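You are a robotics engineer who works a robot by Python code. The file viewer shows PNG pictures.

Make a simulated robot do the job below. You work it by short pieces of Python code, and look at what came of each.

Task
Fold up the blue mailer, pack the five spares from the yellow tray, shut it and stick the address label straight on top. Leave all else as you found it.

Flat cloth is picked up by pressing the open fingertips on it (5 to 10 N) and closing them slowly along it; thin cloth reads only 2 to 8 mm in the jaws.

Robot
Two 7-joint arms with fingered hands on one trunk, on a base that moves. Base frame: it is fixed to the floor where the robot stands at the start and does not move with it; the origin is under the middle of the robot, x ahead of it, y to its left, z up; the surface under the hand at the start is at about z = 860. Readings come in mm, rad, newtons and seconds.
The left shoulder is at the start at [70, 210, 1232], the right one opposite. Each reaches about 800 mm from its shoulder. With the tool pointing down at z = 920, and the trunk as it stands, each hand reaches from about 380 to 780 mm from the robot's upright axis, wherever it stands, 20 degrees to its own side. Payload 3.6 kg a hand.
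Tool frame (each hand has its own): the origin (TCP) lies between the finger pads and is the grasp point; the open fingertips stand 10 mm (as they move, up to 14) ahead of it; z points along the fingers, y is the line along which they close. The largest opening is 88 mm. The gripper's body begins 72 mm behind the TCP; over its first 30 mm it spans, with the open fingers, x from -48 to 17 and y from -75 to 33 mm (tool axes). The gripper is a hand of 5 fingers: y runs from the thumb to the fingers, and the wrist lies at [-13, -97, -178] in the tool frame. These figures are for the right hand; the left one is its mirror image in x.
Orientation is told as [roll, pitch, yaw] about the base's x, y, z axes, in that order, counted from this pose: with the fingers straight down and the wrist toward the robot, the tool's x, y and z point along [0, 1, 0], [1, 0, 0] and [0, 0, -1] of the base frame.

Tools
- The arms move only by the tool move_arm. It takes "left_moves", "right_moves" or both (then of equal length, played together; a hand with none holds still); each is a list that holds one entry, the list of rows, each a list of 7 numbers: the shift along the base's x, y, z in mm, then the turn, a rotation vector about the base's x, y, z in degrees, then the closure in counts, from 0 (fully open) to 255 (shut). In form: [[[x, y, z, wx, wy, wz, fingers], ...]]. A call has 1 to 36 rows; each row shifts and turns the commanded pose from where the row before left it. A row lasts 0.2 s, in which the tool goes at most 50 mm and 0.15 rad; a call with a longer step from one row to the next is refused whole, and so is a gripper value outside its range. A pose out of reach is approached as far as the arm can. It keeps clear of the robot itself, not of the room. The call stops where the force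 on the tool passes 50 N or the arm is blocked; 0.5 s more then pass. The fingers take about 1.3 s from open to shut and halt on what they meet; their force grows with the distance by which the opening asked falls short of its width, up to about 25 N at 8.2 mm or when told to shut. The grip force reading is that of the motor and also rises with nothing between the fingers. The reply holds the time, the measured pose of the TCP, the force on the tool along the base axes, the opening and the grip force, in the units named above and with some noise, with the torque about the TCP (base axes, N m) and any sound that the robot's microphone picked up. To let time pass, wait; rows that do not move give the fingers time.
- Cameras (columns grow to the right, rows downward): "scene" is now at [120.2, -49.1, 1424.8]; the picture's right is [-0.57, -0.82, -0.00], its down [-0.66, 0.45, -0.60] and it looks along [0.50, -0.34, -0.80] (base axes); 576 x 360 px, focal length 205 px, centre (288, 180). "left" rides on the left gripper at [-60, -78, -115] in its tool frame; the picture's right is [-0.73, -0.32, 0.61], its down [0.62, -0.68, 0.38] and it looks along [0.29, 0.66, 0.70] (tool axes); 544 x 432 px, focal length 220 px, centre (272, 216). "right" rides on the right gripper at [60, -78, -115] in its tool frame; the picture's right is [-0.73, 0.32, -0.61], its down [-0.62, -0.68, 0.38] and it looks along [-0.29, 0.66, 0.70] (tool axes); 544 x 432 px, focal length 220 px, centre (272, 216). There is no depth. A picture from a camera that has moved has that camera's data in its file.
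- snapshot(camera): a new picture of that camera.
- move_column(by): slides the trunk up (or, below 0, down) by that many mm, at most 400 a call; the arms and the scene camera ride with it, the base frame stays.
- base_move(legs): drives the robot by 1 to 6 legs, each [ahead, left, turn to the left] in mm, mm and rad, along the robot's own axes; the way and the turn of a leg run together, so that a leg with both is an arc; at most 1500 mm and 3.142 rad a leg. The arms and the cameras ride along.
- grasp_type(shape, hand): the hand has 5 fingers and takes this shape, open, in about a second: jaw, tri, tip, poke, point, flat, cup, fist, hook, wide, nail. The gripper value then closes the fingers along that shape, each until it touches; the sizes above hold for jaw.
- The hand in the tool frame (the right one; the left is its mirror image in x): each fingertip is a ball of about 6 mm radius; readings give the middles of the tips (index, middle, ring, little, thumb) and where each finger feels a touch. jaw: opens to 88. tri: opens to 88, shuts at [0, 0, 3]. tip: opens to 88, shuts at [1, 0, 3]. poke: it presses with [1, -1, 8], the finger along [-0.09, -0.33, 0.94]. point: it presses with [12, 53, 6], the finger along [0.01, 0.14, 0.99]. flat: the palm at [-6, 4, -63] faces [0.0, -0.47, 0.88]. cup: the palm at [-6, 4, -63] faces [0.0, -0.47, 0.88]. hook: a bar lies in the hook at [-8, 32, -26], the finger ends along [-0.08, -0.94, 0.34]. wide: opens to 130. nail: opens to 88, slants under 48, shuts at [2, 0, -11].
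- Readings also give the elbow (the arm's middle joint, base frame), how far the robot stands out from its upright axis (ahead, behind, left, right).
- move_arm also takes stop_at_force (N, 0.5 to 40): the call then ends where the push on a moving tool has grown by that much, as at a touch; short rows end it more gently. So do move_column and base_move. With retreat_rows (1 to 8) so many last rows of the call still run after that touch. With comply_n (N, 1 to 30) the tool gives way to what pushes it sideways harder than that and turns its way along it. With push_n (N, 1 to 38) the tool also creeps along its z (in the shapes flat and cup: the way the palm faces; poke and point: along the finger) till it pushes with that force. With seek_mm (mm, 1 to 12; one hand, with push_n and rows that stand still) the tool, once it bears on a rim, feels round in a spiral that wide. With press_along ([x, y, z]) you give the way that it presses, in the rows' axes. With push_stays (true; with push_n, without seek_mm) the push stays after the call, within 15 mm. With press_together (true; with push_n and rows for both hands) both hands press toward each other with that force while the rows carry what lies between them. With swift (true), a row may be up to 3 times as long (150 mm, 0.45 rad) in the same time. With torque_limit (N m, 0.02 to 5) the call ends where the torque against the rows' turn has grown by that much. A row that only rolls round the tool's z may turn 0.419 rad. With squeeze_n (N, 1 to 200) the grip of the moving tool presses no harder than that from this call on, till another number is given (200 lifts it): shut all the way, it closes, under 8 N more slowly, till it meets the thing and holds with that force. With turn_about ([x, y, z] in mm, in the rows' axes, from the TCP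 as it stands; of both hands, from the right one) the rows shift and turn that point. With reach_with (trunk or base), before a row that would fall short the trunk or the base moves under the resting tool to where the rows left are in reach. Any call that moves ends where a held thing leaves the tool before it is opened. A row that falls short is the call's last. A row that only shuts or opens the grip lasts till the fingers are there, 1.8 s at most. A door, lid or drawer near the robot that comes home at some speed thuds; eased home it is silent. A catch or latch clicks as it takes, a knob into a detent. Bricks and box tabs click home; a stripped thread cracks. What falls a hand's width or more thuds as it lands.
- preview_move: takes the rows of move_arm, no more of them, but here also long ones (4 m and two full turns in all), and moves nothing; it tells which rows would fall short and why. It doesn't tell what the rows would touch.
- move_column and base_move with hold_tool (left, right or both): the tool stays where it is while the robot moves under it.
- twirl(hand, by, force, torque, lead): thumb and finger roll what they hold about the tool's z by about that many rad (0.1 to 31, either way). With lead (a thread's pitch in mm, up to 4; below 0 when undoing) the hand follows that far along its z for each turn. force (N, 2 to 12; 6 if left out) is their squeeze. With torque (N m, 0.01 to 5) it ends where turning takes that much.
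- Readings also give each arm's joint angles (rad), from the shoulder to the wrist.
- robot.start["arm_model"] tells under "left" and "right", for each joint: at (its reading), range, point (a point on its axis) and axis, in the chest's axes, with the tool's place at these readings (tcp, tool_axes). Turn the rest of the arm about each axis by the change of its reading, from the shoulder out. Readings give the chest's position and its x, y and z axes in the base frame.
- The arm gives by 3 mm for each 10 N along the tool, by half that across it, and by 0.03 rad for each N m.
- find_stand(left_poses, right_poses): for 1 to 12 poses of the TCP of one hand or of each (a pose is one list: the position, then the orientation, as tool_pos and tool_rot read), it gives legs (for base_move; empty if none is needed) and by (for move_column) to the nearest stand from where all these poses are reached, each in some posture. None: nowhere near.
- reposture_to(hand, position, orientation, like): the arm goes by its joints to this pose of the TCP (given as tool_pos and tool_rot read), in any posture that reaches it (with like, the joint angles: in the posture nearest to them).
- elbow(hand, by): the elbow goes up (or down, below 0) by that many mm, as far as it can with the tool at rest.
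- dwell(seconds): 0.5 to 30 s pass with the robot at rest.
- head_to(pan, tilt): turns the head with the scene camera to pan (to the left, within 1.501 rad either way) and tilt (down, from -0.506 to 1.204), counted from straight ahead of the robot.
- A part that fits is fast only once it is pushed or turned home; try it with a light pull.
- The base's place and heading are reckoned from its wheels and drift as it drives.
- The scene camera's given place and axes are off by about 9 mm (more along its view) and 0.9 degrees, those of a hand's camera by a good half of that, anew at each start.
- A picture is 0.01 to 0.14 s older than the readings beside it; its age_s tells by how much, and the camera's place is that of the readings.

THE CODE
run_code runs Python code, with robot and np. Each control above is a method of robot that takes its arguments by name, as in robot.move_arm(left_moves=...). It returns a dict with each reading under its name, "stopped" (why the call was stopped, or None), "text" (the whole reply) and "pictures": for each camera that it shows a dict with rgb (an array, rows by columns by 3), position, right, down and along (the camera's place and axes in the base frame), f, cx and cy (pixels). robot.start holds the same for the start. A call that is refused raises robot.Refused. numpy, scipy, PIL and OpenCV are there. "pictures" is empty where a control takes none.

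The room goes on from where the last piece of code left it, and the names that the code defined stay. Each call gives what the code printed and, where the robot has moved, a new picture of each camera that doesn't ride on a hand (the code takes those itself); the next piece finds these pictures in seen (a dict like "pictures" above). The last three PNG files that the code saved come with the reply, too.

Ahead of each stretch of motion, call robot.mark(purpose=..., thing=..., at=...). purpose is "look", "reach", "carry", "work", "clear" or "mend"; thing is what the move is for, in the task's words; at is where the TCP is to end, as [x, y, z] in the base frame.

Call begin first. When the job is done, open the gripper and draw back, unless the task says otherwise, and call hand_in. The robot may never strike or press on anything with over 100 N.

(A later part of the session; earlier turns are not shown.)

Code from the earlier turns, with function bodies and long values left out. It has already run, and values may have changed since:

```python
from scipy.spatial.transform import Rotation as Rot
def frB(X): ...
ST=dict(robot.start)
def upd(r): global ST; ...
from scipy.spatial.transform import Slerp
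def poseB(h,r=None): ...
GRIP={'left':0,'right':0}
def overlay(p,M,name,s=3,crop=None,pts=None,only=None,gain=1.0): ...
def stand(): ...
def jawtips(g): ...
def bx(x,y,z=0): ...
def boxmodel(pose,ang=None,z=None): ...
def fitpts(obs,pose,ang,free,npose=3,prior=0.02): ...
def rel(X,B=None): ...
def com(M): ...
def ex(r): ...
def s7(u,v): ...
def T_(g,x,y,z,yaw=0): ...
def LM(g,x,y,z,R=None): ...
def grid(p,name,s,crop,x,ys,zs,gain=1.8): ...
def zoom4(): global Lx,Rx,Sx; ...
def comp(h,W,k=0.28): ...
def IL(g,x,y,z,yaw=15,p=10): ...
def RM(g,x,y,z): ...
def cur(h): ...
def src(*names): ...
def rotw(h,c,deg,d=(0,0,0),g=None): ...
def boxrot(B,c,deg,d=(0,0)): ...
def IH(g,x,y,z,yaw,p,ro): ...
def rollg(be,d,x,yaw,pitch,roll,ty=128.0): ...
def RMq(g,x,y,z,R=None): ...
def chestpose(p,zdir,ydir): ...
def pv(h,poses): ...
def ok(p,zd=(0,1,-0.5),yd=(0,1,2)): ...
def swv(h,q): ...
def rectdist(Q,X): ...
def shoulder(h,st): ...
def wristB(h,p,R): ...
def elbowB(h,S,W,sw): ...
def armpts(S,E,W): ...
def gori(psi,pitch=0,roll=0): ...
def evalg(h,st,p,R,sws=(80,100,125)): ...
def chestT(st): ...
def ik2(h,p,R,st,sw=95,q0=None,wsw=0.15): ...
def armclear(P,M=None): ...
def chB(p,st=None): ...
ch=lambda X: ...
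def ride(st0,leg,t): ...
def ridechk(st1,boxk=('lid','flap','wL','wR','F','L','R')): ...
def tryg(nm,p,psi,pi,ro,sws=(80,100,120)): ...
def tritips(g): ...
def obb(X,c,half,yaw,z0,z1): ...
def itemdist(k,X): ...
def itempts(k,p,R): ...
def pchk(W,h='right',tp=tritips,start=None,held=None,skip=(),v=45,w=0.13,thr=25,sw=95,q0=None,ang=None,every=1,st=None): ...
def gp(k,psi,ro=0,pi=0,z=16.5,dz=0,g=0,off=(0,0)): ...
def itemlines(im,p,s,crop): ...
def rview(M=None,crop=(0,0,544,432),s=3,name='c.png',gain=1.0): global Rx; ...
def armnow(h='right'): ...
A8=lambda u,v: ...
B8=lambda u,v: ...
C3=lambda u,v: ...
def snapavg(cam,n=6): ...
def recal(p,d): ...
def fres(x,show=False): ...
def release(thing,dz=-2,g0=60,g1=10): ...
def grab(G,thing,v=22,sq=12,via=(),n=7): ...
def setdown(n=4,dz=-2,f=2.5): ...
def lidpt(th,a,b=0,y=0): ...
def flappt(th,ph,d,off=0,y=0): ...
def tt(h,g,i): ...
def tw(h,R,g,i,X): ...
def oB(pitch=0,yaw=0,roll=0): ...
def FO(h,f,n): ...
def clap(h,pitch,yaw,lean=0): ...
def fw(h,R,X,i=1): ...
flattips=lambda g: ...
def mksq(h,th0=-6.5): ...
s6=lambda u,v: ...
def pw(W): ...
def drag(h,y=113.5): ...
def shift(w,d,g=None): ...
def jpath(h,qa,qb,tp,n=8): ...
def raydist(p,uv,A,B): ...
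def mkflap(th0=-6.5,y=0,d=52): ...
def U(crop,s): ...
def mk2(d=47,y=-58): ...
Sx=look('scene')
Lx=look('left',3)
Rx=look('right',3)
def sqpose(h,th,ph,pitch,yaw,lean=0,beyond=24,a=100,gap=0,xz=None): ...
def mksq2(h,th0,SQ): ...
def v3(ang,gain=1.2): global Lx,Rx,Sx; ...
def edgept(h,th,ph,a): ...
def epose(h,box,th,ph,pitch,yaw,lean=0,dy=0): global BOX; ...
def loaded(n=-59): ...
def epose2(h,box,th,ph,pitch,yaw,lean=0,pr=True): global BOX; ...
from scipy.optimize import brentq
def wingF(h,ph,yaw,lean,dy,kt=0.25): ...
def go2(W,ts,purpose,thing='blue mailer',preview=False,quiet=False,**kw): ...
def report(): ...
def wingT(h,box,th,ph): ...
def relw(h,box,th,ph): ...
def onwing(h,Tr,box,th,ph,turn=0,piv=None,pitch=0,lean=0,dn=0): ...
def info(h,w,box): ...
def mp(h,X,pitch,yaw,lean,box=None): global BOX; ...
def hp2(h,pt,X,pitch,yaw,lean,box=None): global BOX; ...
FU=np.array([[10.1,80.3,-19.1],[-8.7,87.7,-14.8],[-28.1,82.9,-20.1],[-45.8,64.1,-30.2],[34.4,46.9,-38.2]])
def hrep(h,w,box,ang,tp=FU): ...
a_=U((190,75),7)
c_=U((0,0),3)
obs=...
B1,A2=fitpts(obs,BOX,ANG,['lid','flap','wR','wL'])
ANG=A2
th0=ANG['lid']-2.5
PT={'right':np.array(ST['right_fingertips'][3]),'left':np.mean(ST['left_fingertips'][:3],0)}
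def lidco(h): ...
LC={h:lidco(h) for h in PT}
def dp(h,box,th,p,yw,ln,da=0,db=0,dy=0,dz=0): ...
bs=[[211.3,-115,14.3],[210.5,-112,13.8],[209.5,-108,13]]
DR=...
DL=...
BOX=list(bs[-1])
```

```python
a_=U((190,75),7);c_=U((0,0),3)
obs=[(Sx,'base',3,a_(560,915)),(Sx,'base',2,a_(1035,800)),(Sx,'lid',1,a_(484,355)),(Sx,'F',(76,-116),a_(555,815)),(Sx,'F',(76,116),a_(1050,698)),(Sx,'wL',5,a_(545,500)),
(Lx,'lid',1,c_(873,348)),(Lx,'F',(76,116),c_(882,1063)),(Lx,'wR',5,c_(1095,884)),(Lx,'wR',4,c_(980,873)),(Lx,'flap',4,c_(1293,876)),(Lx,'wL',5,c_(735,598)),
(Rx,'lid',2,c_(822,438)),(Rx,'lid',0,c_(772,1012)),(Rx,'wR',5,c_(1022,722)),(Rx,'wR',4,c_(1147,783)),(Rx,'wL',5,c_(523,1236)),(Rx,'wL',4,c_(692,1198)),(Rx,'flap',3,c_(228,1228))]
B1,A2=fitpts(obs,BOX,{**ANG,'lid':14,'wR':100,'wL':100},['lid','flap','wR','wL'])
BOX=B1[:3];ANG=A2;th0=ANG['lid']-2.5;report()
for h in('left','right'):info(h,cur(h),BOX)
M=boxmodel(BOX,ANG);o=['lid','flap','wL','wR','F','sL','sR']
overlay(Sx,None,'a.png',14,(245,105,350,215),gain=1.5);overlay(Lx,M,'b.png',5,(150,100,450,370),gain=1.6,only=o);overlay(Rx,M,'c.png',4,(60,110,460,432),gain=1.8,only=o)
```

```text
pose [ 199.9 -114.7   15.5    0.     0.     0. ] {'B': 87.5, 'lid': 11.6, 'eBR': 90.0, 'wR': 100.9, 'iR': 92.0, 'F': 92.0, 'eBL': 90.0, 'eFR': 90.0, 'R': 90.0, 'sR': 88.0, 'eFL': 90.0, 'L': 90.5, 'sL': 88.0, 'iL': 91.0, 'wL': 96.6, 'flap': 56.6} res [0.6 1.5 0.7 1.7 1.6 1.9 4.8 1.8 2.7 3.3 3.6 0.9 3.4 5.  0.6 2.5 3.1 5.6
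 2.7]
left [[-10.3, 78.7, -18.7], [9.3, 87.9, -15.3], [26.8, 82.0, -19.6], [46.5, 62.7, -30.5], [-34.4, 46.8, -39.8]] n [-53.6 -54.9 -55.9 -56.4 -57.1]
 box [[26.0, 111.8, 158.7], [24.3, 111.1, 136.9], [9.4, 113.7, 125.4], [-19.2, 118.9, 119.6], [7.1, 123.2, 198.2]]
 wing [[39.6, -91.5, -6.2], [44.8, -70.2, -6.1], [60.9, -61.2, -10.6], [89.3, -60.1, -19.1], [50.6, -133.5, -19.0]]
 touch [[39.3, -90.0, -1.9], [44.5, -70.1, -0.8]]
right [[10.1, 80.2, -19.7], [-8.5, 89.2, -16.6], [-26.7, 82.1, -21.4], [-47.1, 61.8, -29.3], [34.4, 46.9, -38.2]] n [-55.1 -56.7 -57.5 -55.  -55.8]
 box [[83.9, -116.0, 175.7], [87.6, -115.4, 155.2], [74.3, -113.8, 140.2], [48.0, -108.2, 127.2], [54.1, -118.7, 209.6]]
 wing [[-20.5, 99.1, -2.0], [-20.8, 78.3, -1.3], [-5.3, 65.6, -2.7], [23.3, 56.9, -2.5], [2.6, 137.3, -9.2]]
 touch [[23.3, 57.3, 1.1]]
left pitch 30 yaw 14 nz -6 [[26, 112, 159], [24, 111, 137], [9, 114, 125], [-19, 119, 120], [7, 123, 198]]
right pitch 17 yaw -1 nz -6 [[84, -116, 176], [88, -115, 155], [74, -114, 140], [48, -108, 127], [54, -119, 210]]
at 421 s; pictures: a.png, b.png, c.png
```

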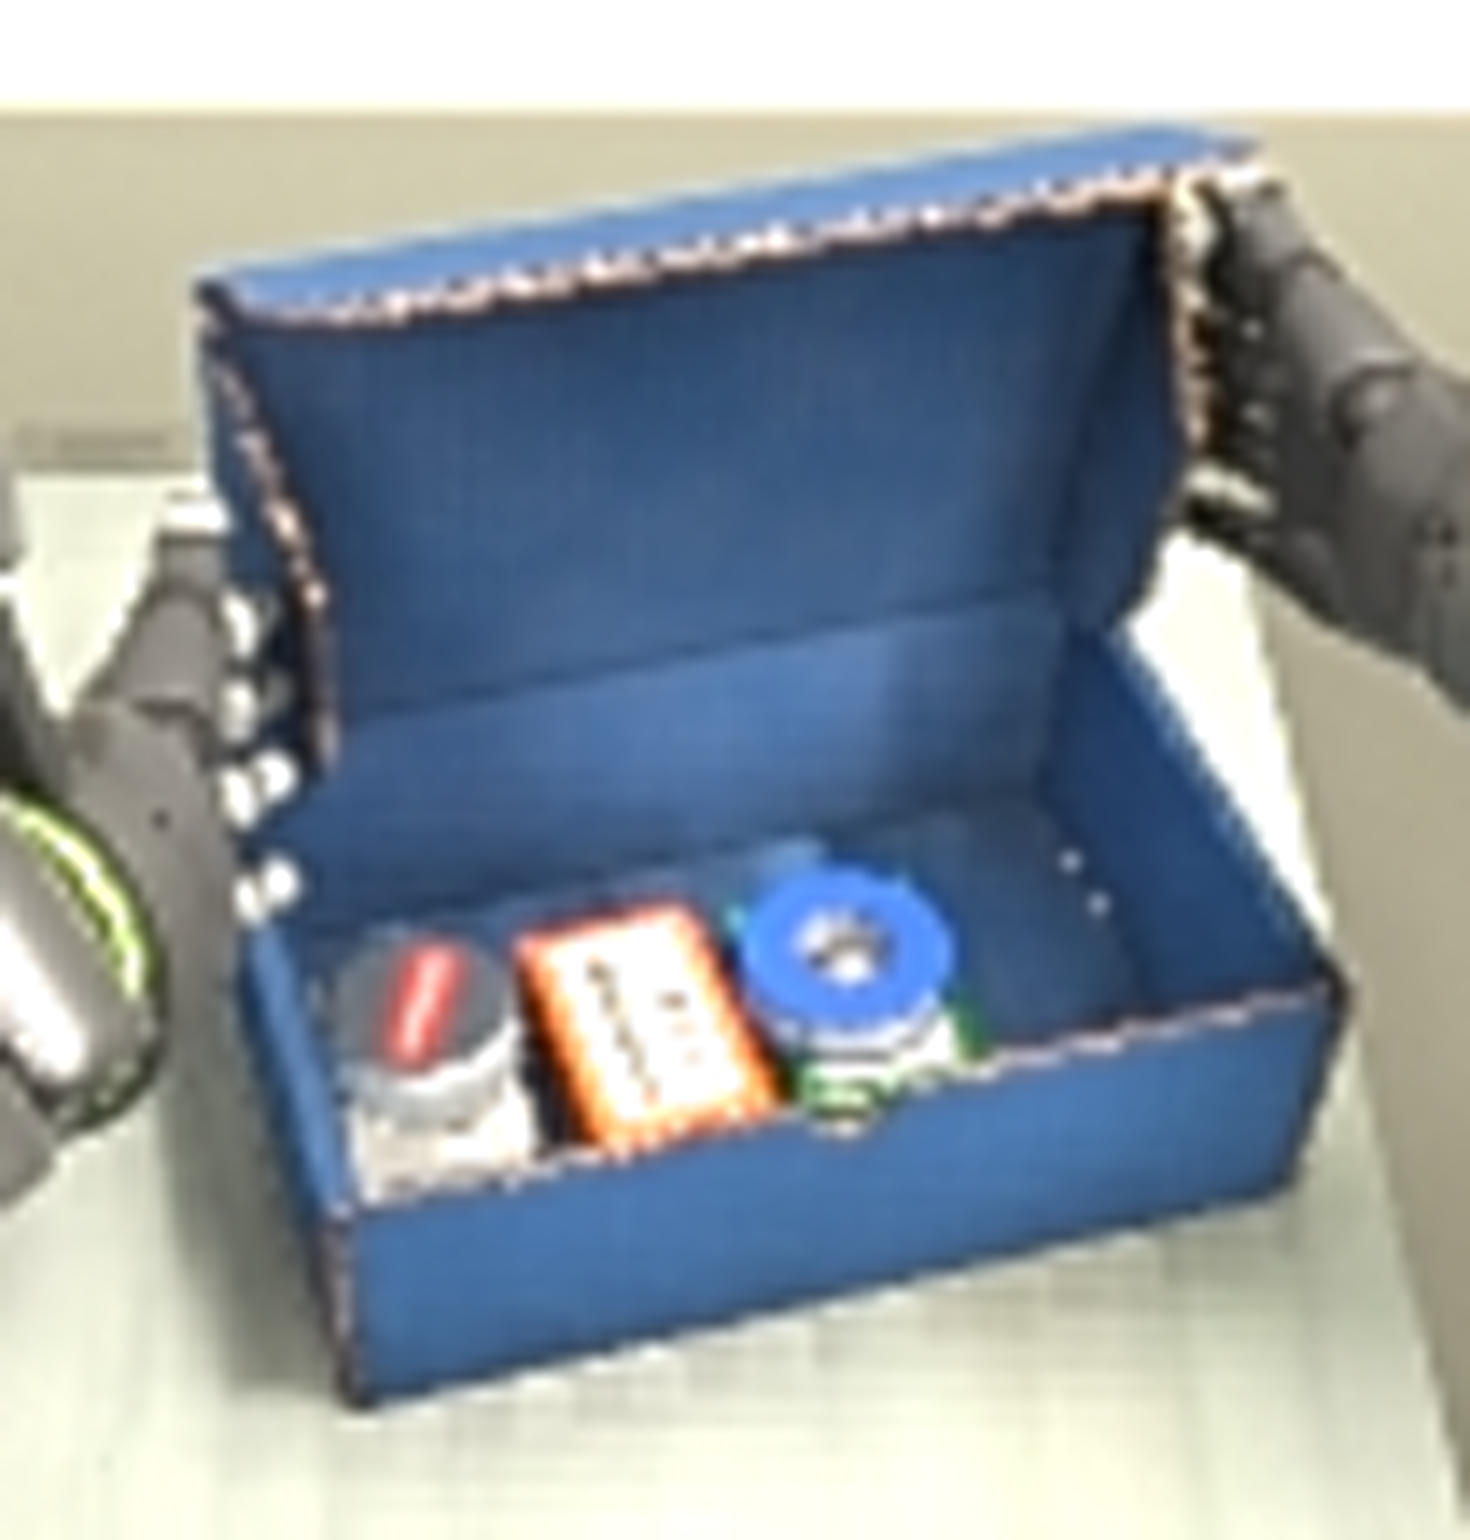

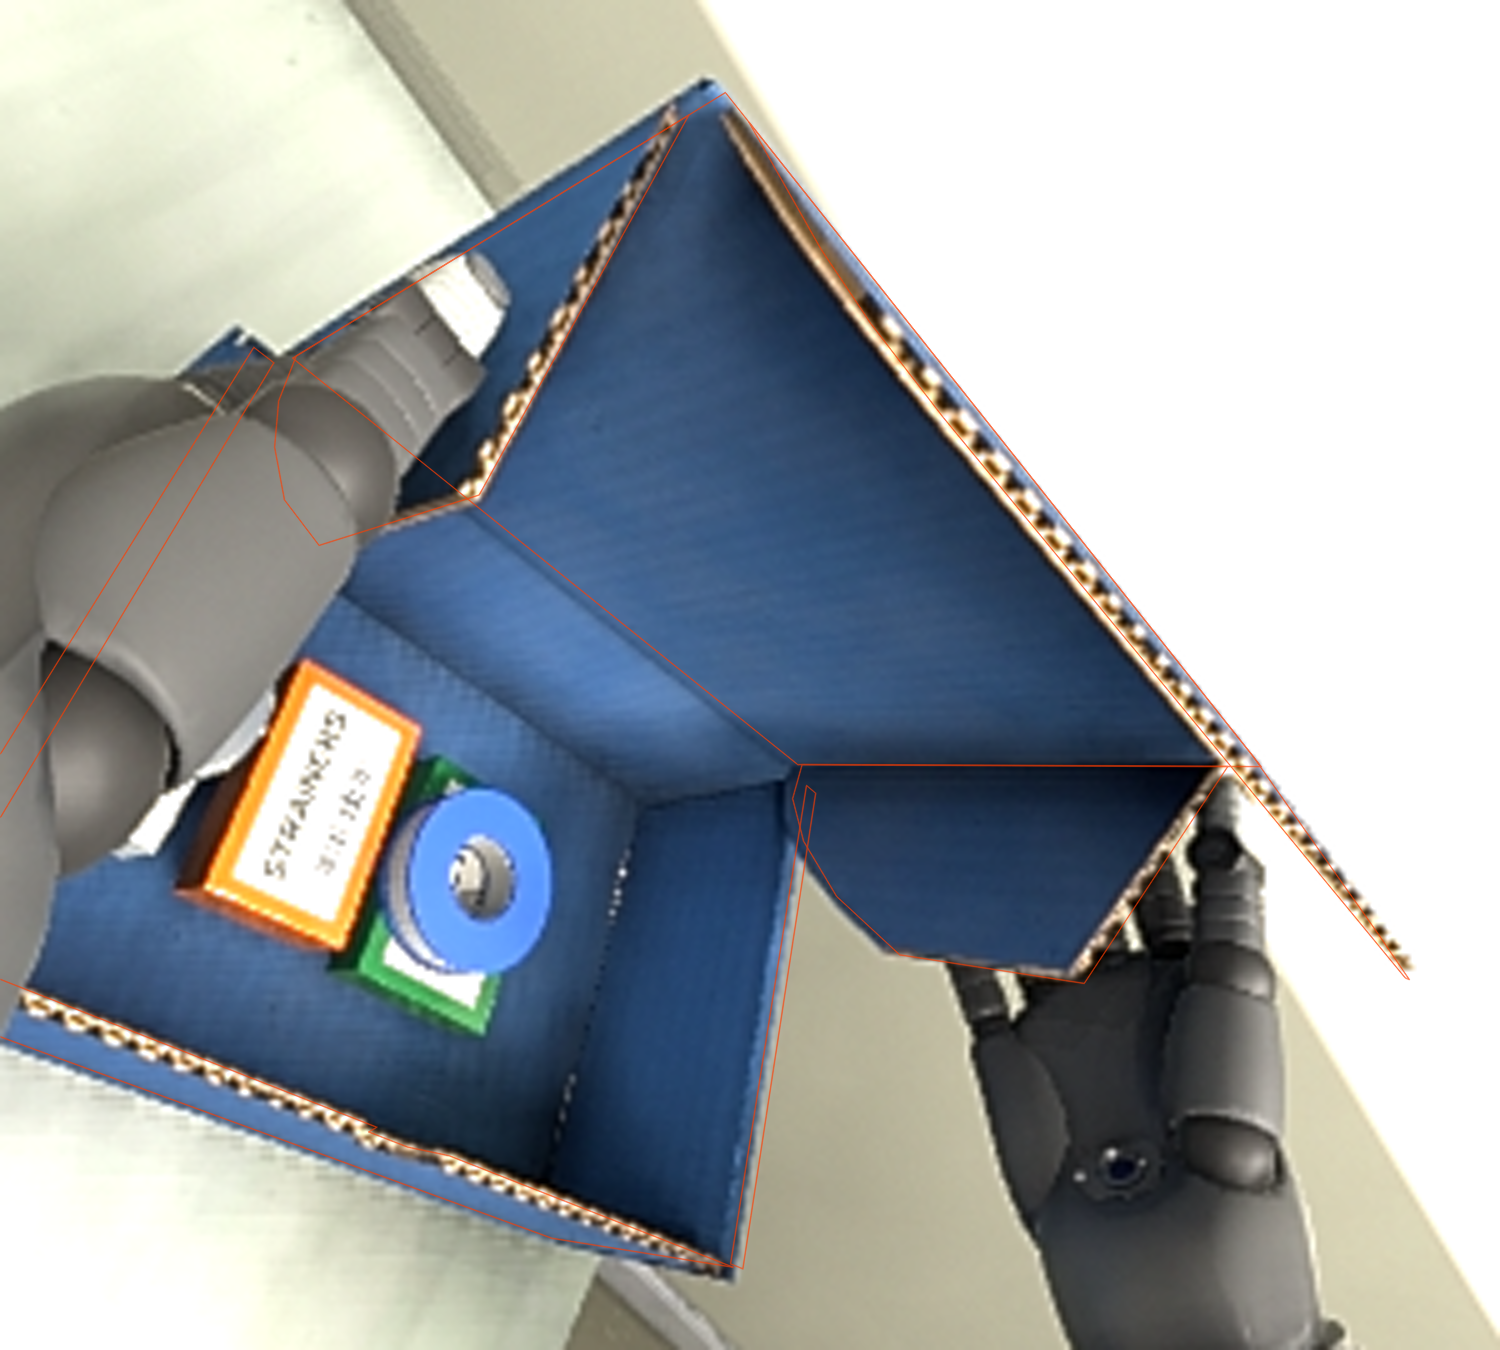

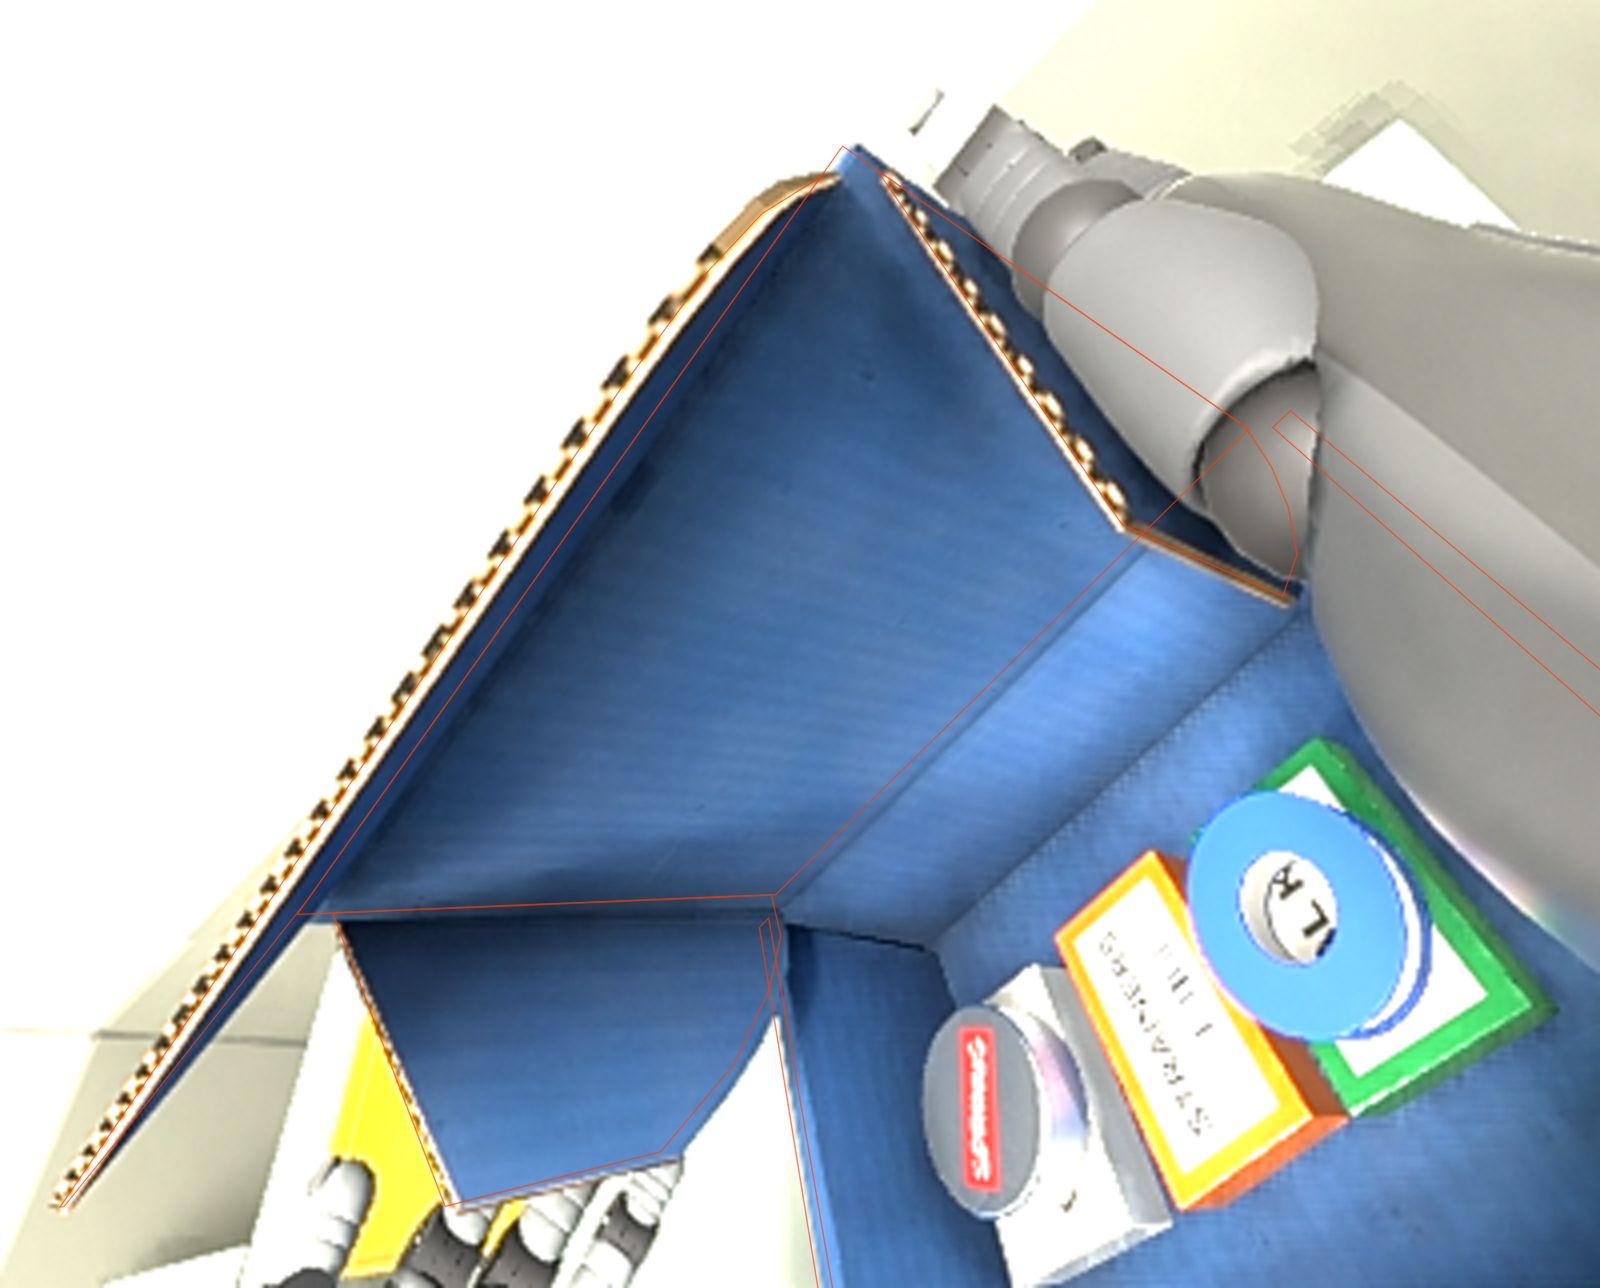

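```python
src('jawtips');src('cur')
def frame2(h,tf,A,Bp,zhint,g=None,fi=0):
    "pose with finger fi at A and thumb at Bp (box coords), tool z near zhint; returns (p,R,g)"
    A=bx(*A);Bp=bx(*Bp);L=np.linalg.norm(A-Bp);m=np.array([-1,1,1]) if h=='left' else 1
    g=brentq(lambda g:np.linalg.norm(tf(g)[fi]-tf(g)[4])-L,-60,255);T=tf(g)*m
    u=(T[fi]-T[4])/L;v=np.array([0,0,1.]);v-=u*(u@v);v/=np.linalg.norm(v)
    U_=(A-Bp)/L;V=Rot.from_euler('z',BOX[2],degrees=True).apply(zhint);V-=U_*(U_@V);V/=np.linalg.norm(V)
    R=np.c_[U_,V,np.cross(U_,V)]@np.c_[u,v,np.cross(u,v)].T
    return (A-R@T[fi],R,g)
def show(h,w,th,tf,ang=None,q0=None,sws=(70,95)):
    Z=Rot.from_euler('z',-BOX[2],degrees=True).as_matrix();print(h,th,'g%d'%w[2],rel(w[0]).round(),'y',(Z@w[1][:,1]).round(2),'z',(Z@w[1][:,2]).round(2))
    hrep(h,w,BOX,{'lid':th+2.5,'wL':96,'wR':98,'flap':60,**(ang or {})},tf(w[2]))
    for sw in sws:
        q,e,mg,P=ik2(h,*w[:2],stand(),sw=sw,q0=q0);print('    ',q.round(2),round(e),np.round(mg,2),round(swv(h,q)[0]),armclear(P))
for th in(0,30,55):
    for d,b in((12,16),(25,14)):
        w=frame2('left',jawtips,lidpt(th,108,b,115.5),flappt(th,60,d,8,85),(0.1,-1,-0.4));show('left',w,th,jawtips)
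for th in(0,30,55):
    for zh in((0.8,0.5,-0.4),(0.55,0.65,-0.5)):
        zz=Rot.from_euler('y',-th*0.4,degrees=True).apply(zh)
        w=frame2('right',tritips,flappt(th,60,14,7.5,-86),lidpt(th,108,36,-113),zz);show('right',w,th,tritips,q0=np.array([1.25,0.43,-1.71,1.48,0.3,-0.8,1.0]))
```

```text
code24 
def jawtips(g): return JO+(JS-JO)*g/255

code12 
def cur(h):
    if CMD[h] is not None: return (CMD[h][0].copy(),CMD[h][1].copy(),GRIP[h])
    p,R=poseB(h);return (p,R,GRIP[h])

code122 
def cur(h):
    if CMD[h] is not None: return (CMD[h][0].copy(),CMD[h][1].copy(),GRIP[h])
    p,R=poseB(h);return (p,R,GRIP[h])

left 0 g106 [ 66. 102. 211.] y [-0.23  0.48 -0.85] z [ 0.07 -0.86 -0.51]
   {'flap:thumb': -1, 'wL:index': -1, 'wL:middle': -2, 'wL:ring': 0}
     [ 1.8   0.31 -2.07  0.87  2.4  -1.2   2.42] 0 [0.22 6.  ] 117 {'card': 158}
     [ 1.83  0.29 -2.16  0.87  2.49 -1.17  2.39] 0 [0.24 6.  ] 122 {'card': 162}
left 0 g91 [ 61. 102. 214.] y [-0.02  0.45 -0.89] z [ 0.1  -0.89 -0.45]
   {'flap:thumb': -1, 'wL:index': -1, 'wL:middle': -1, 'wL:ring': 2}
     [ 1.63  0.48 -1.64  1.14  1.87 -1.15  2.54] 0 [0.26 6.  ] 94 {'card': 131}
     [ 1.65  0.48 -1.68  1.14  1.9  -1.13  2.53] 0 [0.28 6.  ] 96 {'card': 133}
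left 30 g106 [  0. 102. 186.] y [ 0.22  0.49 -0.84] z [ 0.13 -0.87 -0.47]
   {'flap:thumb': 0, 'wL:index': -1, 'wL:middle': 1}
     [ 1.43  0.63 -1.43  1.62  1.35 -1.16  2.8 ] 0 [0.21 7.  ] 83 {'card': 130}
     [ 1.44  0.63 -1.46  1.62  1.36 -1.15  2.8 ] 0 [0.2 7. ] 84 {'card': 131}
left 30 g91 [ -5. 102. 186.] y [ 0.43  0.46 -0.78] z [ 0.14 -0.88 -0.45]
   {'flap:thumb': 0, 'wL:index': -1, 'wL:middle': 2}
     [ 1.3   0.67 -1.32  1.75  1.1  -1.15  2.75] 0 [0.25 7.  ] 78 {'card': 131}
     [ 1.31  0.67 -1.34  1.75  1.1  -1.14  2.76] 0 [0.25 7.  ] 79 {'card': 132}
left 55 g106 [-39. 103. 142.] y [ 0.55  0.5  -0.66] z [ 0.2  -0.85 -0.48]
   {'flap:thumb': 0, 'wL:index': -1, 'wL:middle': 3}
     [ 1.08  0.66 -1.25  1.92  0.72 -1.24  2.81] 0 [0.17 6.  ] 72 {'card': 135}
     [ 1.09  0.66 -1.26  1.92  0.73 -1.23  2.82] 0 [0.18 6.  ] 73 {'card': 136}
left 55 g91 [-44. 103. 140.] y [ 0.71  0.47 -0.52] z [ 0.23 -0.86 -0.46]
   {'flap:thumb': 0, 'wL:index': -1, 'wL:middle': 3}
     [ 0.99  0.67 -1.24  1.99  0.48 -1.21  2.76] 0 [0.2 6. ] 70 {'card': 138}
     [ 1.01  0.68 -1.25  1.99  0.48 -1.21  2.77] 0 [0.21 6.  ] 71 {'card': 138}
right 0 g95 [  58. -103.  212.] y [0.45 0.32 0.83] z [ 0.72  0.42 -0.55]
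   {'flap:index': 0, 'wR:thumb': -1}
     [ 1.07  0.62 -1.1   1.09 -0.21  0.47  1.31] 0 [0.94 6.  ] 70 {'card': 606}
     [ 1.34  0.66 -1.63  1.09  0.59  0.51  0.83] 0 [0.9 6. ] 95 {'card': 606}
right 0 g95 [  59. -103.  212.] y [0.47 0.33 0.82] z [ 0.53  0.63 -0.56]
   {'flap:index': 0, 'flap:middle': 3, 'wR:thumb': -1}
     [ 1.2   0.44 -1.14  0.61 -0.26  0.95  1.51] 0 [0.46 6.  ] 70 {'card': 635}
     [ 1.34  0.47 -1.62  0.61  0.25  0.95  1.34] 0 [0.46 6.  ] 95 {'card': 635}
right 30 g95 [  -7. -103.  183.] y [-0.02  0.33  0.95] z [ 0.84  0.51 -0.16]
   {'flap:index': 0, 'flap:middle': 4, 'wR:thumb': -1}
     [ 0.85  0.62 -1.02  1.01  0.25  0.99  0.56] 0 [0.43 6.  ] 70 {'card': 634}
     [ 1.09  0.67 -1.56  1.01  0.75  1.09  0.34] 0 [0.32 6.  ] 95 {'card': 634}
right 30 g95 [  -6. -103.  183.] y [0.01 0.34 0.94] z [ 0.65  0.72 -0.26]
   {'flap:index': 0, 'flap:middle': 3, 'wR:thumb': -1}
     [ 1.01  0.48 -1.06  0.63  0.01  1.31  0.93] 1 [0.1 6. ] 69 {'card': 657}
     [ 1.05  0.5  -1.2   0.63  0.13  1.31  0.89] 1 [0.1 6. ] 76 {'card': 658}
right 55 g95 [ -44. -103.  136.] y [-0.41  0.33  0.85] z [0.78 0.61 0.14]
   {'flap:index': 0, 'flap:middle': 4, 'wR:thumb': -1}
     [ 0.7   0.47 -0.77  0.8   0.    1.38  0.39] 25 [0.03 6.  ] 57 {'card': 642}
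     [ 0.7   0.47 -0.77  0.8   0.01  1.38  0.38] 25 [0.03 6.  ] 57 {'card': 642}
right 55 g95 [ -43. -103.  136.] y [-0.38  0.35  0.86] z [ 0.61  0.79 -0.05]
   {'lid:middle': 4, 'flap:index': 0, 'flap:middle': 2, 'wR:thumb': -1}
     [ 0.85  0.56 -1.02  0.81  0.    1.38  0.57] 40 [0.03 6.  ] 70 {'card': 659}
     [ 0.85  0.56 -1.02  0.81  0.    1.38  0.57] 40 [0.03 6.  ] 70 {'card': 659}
at 421 s; pictures: none, as the robot has not moved
```

```python
MT={h:np.array(ST[h+'_fingertips'][1]) for h in('left','right')}
def gripR(th,zh,d=14,y=-86,a=103,b=30,ty=-113.5,off=7.5,ph=58):
    return frame2('right',tritips,flappt(th,ph,d,off,y),lidpt(th,a,b,ty),zh)
G1=gripR(-2,(0.72,0.42,-0.55));show('right',G1,-2,tritips,q0=np.array([1.25,0.43,-1.71,1.48,0.3,0.5,1.0]))
rdy=shift(G1,[-30,-52,20],0)
A_=dict(lid=0,wL=70,wR=72,flap=57)
for tp in(FU,tritips(0),(FU+tritips(0))/2):hrep('right',rdy,BOX,A_,tp)
c0=cur('right');sl=Slerp([0,1],Rot.from_matrix([c0[1],rdy[1]]));print('turn',np.degrees((Rot.from_matrix(rdy[1])*Rot.from_matrix(c0[1]).inv()).magnitude()),rel(c0[0]),rel(rdy[0]))
WR_=[(shift(c0,[10,-22,6])[0],sl(0.04).as_matrix(),0),(bx(36,-112,212),sl(0.3).as_matrix(),0),(bx(30,-140,226),sl(0.65).as_matrix(),0),rdy]
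WL_=[mp('left',(38,125,150),32,8,5),mp('left',(54,137,168),35,6,5),mp('left',(55,138,170),35,6,5),mp('left',(55,138,170),35,6,5)]
ts=[2.5,6,11,16]
D=go2({'left':WL_,'right':WR_},ts,None,preview=True)
q=np.array(ST['right_joint angles'])
for i,w in enumerate(D['right']):
    q,e,mg,P=ik2('right',w[0],w[1],stand(),sw=82,q0=q);print(i,q.round(2),round(e),end='');hrep('right',w,BOX,A_ if i>2 else {},FU)
for w in WL_:info('left',w,BOX)
```

```text
right -2 g87 [  66. -103.  210.] y [0.38 0.32 0.87] z [ 0.75  0.45 -0.49]
   {'flap:index': -2, 'wR:thumb': -1}
     [ 1.08  0.56 -1.11  0.97 -0.06  0.58  1.14] 0 [0.84 6.  ] 70 {'card': 609}
     [ 1.31  0.6  -1.63  0.97  0.62  0.64  0.79] 0 [0.78 6.  ] 95 {'card': 609}
   {}
   {}
   {}
turn 108.75011424259728 [ 25.38613091 -58.53996171 189.8       ] [  35.8747822  -155.07518624  230.14977782]
every row is in reach
0 [ 1.2   0.75 -1.5   1.42  0.4   0.01  2.72] 0   {'lid:index': 2, 'lid:middle': 0, 'lid:ring': -3, 'lid:thumb': 3, 'wR:index': 1, 'wR:little': -3, 'wR:middle': -1, 'wR:palm': 4, 'wR:ring': -4, 'wR:thumb': 1}
1 [ 1.21  0.75 -1.51  1.4   0.4   0.02  2.72] 0   {'lid:ring': 2, 'wR:little': 1, 'wR:middle': 4, 'wR:ring': 2}
2 [ 1.23  0.74 -1.53  1.37  0.39  0.06  2.72] 0   {}
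3 [ 1.25  0.74 -1.55  1.34  0.37  0.09  2.72] 0   {'wR:index': 3, 'wR:little': 1, 'wR:middle': 2, 'wR:palm': -3, 'wR:ring': 1}
4 [ 1.21  0.75 -1.47  1.31  0.18  0.11  2.72] 0   {}
5 [ 1.16  0.75 -1.37  1.29 -0.01  0.14  2.72] 0   {}
6 [ 1.14  0.75 -1.32  1.27 -0.02  0.18  2.55] 0   {}
7 [ 1.14  0.76 -1.31  1.26  0.09  0.22  2.3 ] 0   {}
8 [ 1.14  0.77 -1.31  1.24  0.16  0.26  2.1 ] 0   {}
9 [ 1.14  0.78 -1.3   1.23  0.2   0.31  1.93] 0   {}
10 [ 1.15  0.78 -1.3   1.21  0.22  0.35  1.77] 0   {}
11 [ 1.15  0.78 -1.29  1.19  0.23  0.4   1.62] 0   {}
12 [ 1.15  0.77 -1.29  1.16  0.23  0.46  1.48] 0   {}
13 [ 1.16  0.77 -1.3   1.13  0.22  0.51  1.36] 0   {}
14 [ 1.17  0.75 -1.3   1.09  0.2   0.57  1.24] 0   {}
15 [ 1.18  0.74 -1.3   1.05  0.19  0.62  1.13] 0   {}
16 [ 1.18  0.73 -1.3   1.04  0.18  0.64  1.08] 0   {}
left pitch 32 yaw 11 nz -5 [[40, 125, 172], [38, 125, 150], [23, 127, 139], [-6, 131, 134], [22, 135, 212]]
left pitch 35 yaw 9 nz -5 [[57, 137, 190], [54, 137, 168], [38, 139, 158], [9, 142, 154], [41, 146, 231]]
left pitch 35 yaw 9 nz -5 [[58, 138, 192], [55, 138, 170], [39, 140, 160], [10, 143, 156], [42, 147, 233]]
left pitch 35 yaw 9 nz -5 [[58, 138, 192], [55, 138, 170], [39, 140, 160], [10, 143, 156], [42, 147, 233]]
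at 421 s; pictures: scene
```

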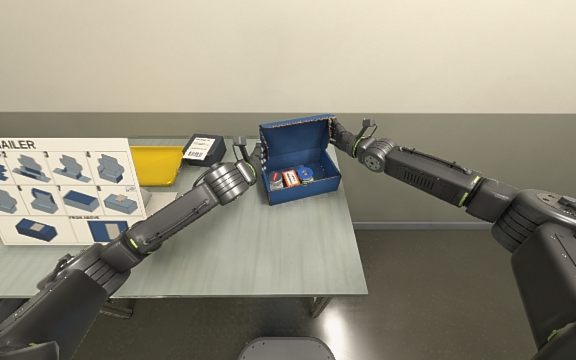

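```python
r=go2({'left':WL_,'right':WR_},ts,'mend','blue mailer (lid)')
robot.mark(purpose='reach',thing='blue mailer (lid)',at=[float(x) for x in frB(G1[0])])
upd(robot.grasp_type(shape='tri',hand='right'));GRIP['right']=0
ANG.update(lid=0,wL=62,wR=72);report();v3({})
```

```text
Traceback (most recent call last):
  File "code237", line 1, in <module>
    r=go2({'left':WL_,'right':WR_},ts,'mend','blue mailer (lid)')
  File "code220", line 12, in go2
    r=upd(robot.move_arm(**rows,**kw));LOG.append(r)
          ~~~~~~~~~~~~~~^^^^^^^^^^^^^
Refused: row 4 steps farther than a row can; nothing moved
at 421 s; pictures: scene
```

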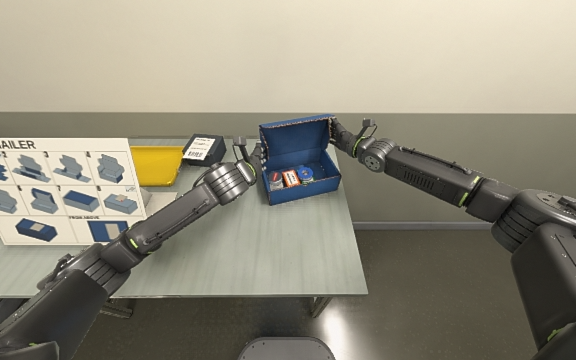

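```python
ts=[2.5,6.5,12,17]
r=go2({'left':WL_,'right':WR_},ts,'mend','blue mailer (lid)')
robot.mark(purpose='reach',thing='blue mailer (lid)',at=[float(x) for x in frB(G1[0])])
upd(robot.grasp_type(shape='tri',hand='right'));GRIP['right']=0
ANG.update(lid=0,wL=62,wR=72);report();v3({})
```

```text
t 425.4 stopped None
left B [171.7 -25.9 225.2] rot [-1.347  0.574  0.47 ] F [ 1.1  0.5 -0.6] gap 0.2 gf 0.0 q [ 0.81  0.6  -0.86  1.97  0.41 -1.09  2.62]
right B [ 275.1 -252.4  234.2] rot [-0.125 -1.048  0.741] F [0.1 0.4 0.3] gap 80.5 gf 0.0 q [ 1.31  0.76 -1.54  1.08  0.46  0.64  0.92]
 err left [-1.1 -0.4 -1.2] [-0.2 -0.3 -0.5]
 err right [-0.9  2.2  0.3] [-0.   0.2 -0.1]
[]
left [[-10.5, 79.2, -17.6], [8.6, 87.1, -14.3], [28.3, 82.1, -20.4], [46.5, 62.7, -30.5], [-34.4, 46.8, -39.8]] n [-52.8 -53.6 -56.7 -56.4 -57.1]
 box [[58.6, 136.4, 190.3], [54.6, 135.8, 169.8], [37.7, 139.7, 157.5], [9.5, 142.5, 155.0], [41.2, 146.5, 231.6]]
 wing [[35.6, -114.6, -10.8], [38.1, -93.9, -8.8], [54.3, -80.9, -4.6], [80.4, -77.2, 6.1], [57.4, -155.1, -10.7]]
 touch [[33.7, -113.3, -8.1], [35.1, -92.9, -5.8]]
right [[7.1, 49.8, 2.0], [-7.1, 52.1, 3.8], [-21.3, -6.1, -42.6], [-32.0, -6.8, -46.4], [8.1, -44.1, 3.0]] n [-21.7 -21.2 -34.7 -37.7  23.4]
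 box [[52.3, -130.3, 272.0], [62.2, -140.6, 274.0], [12.9, -191.6, 247.3], [15.6, -202.4, 249.2], [16.3, -158.5, 190.0]]
 wing [[40.7, 195.9, -7.9], [34.6, 198.3, -20.8], [96.1, 169.5, -54.3], [96.9, 171.5, -65.5], [80.3, 112.4, -24.7]]
 touch [[46.7, 222.8, -63.1]]
at 426 s; pictures: scene, a.png, b.png, c.png
```

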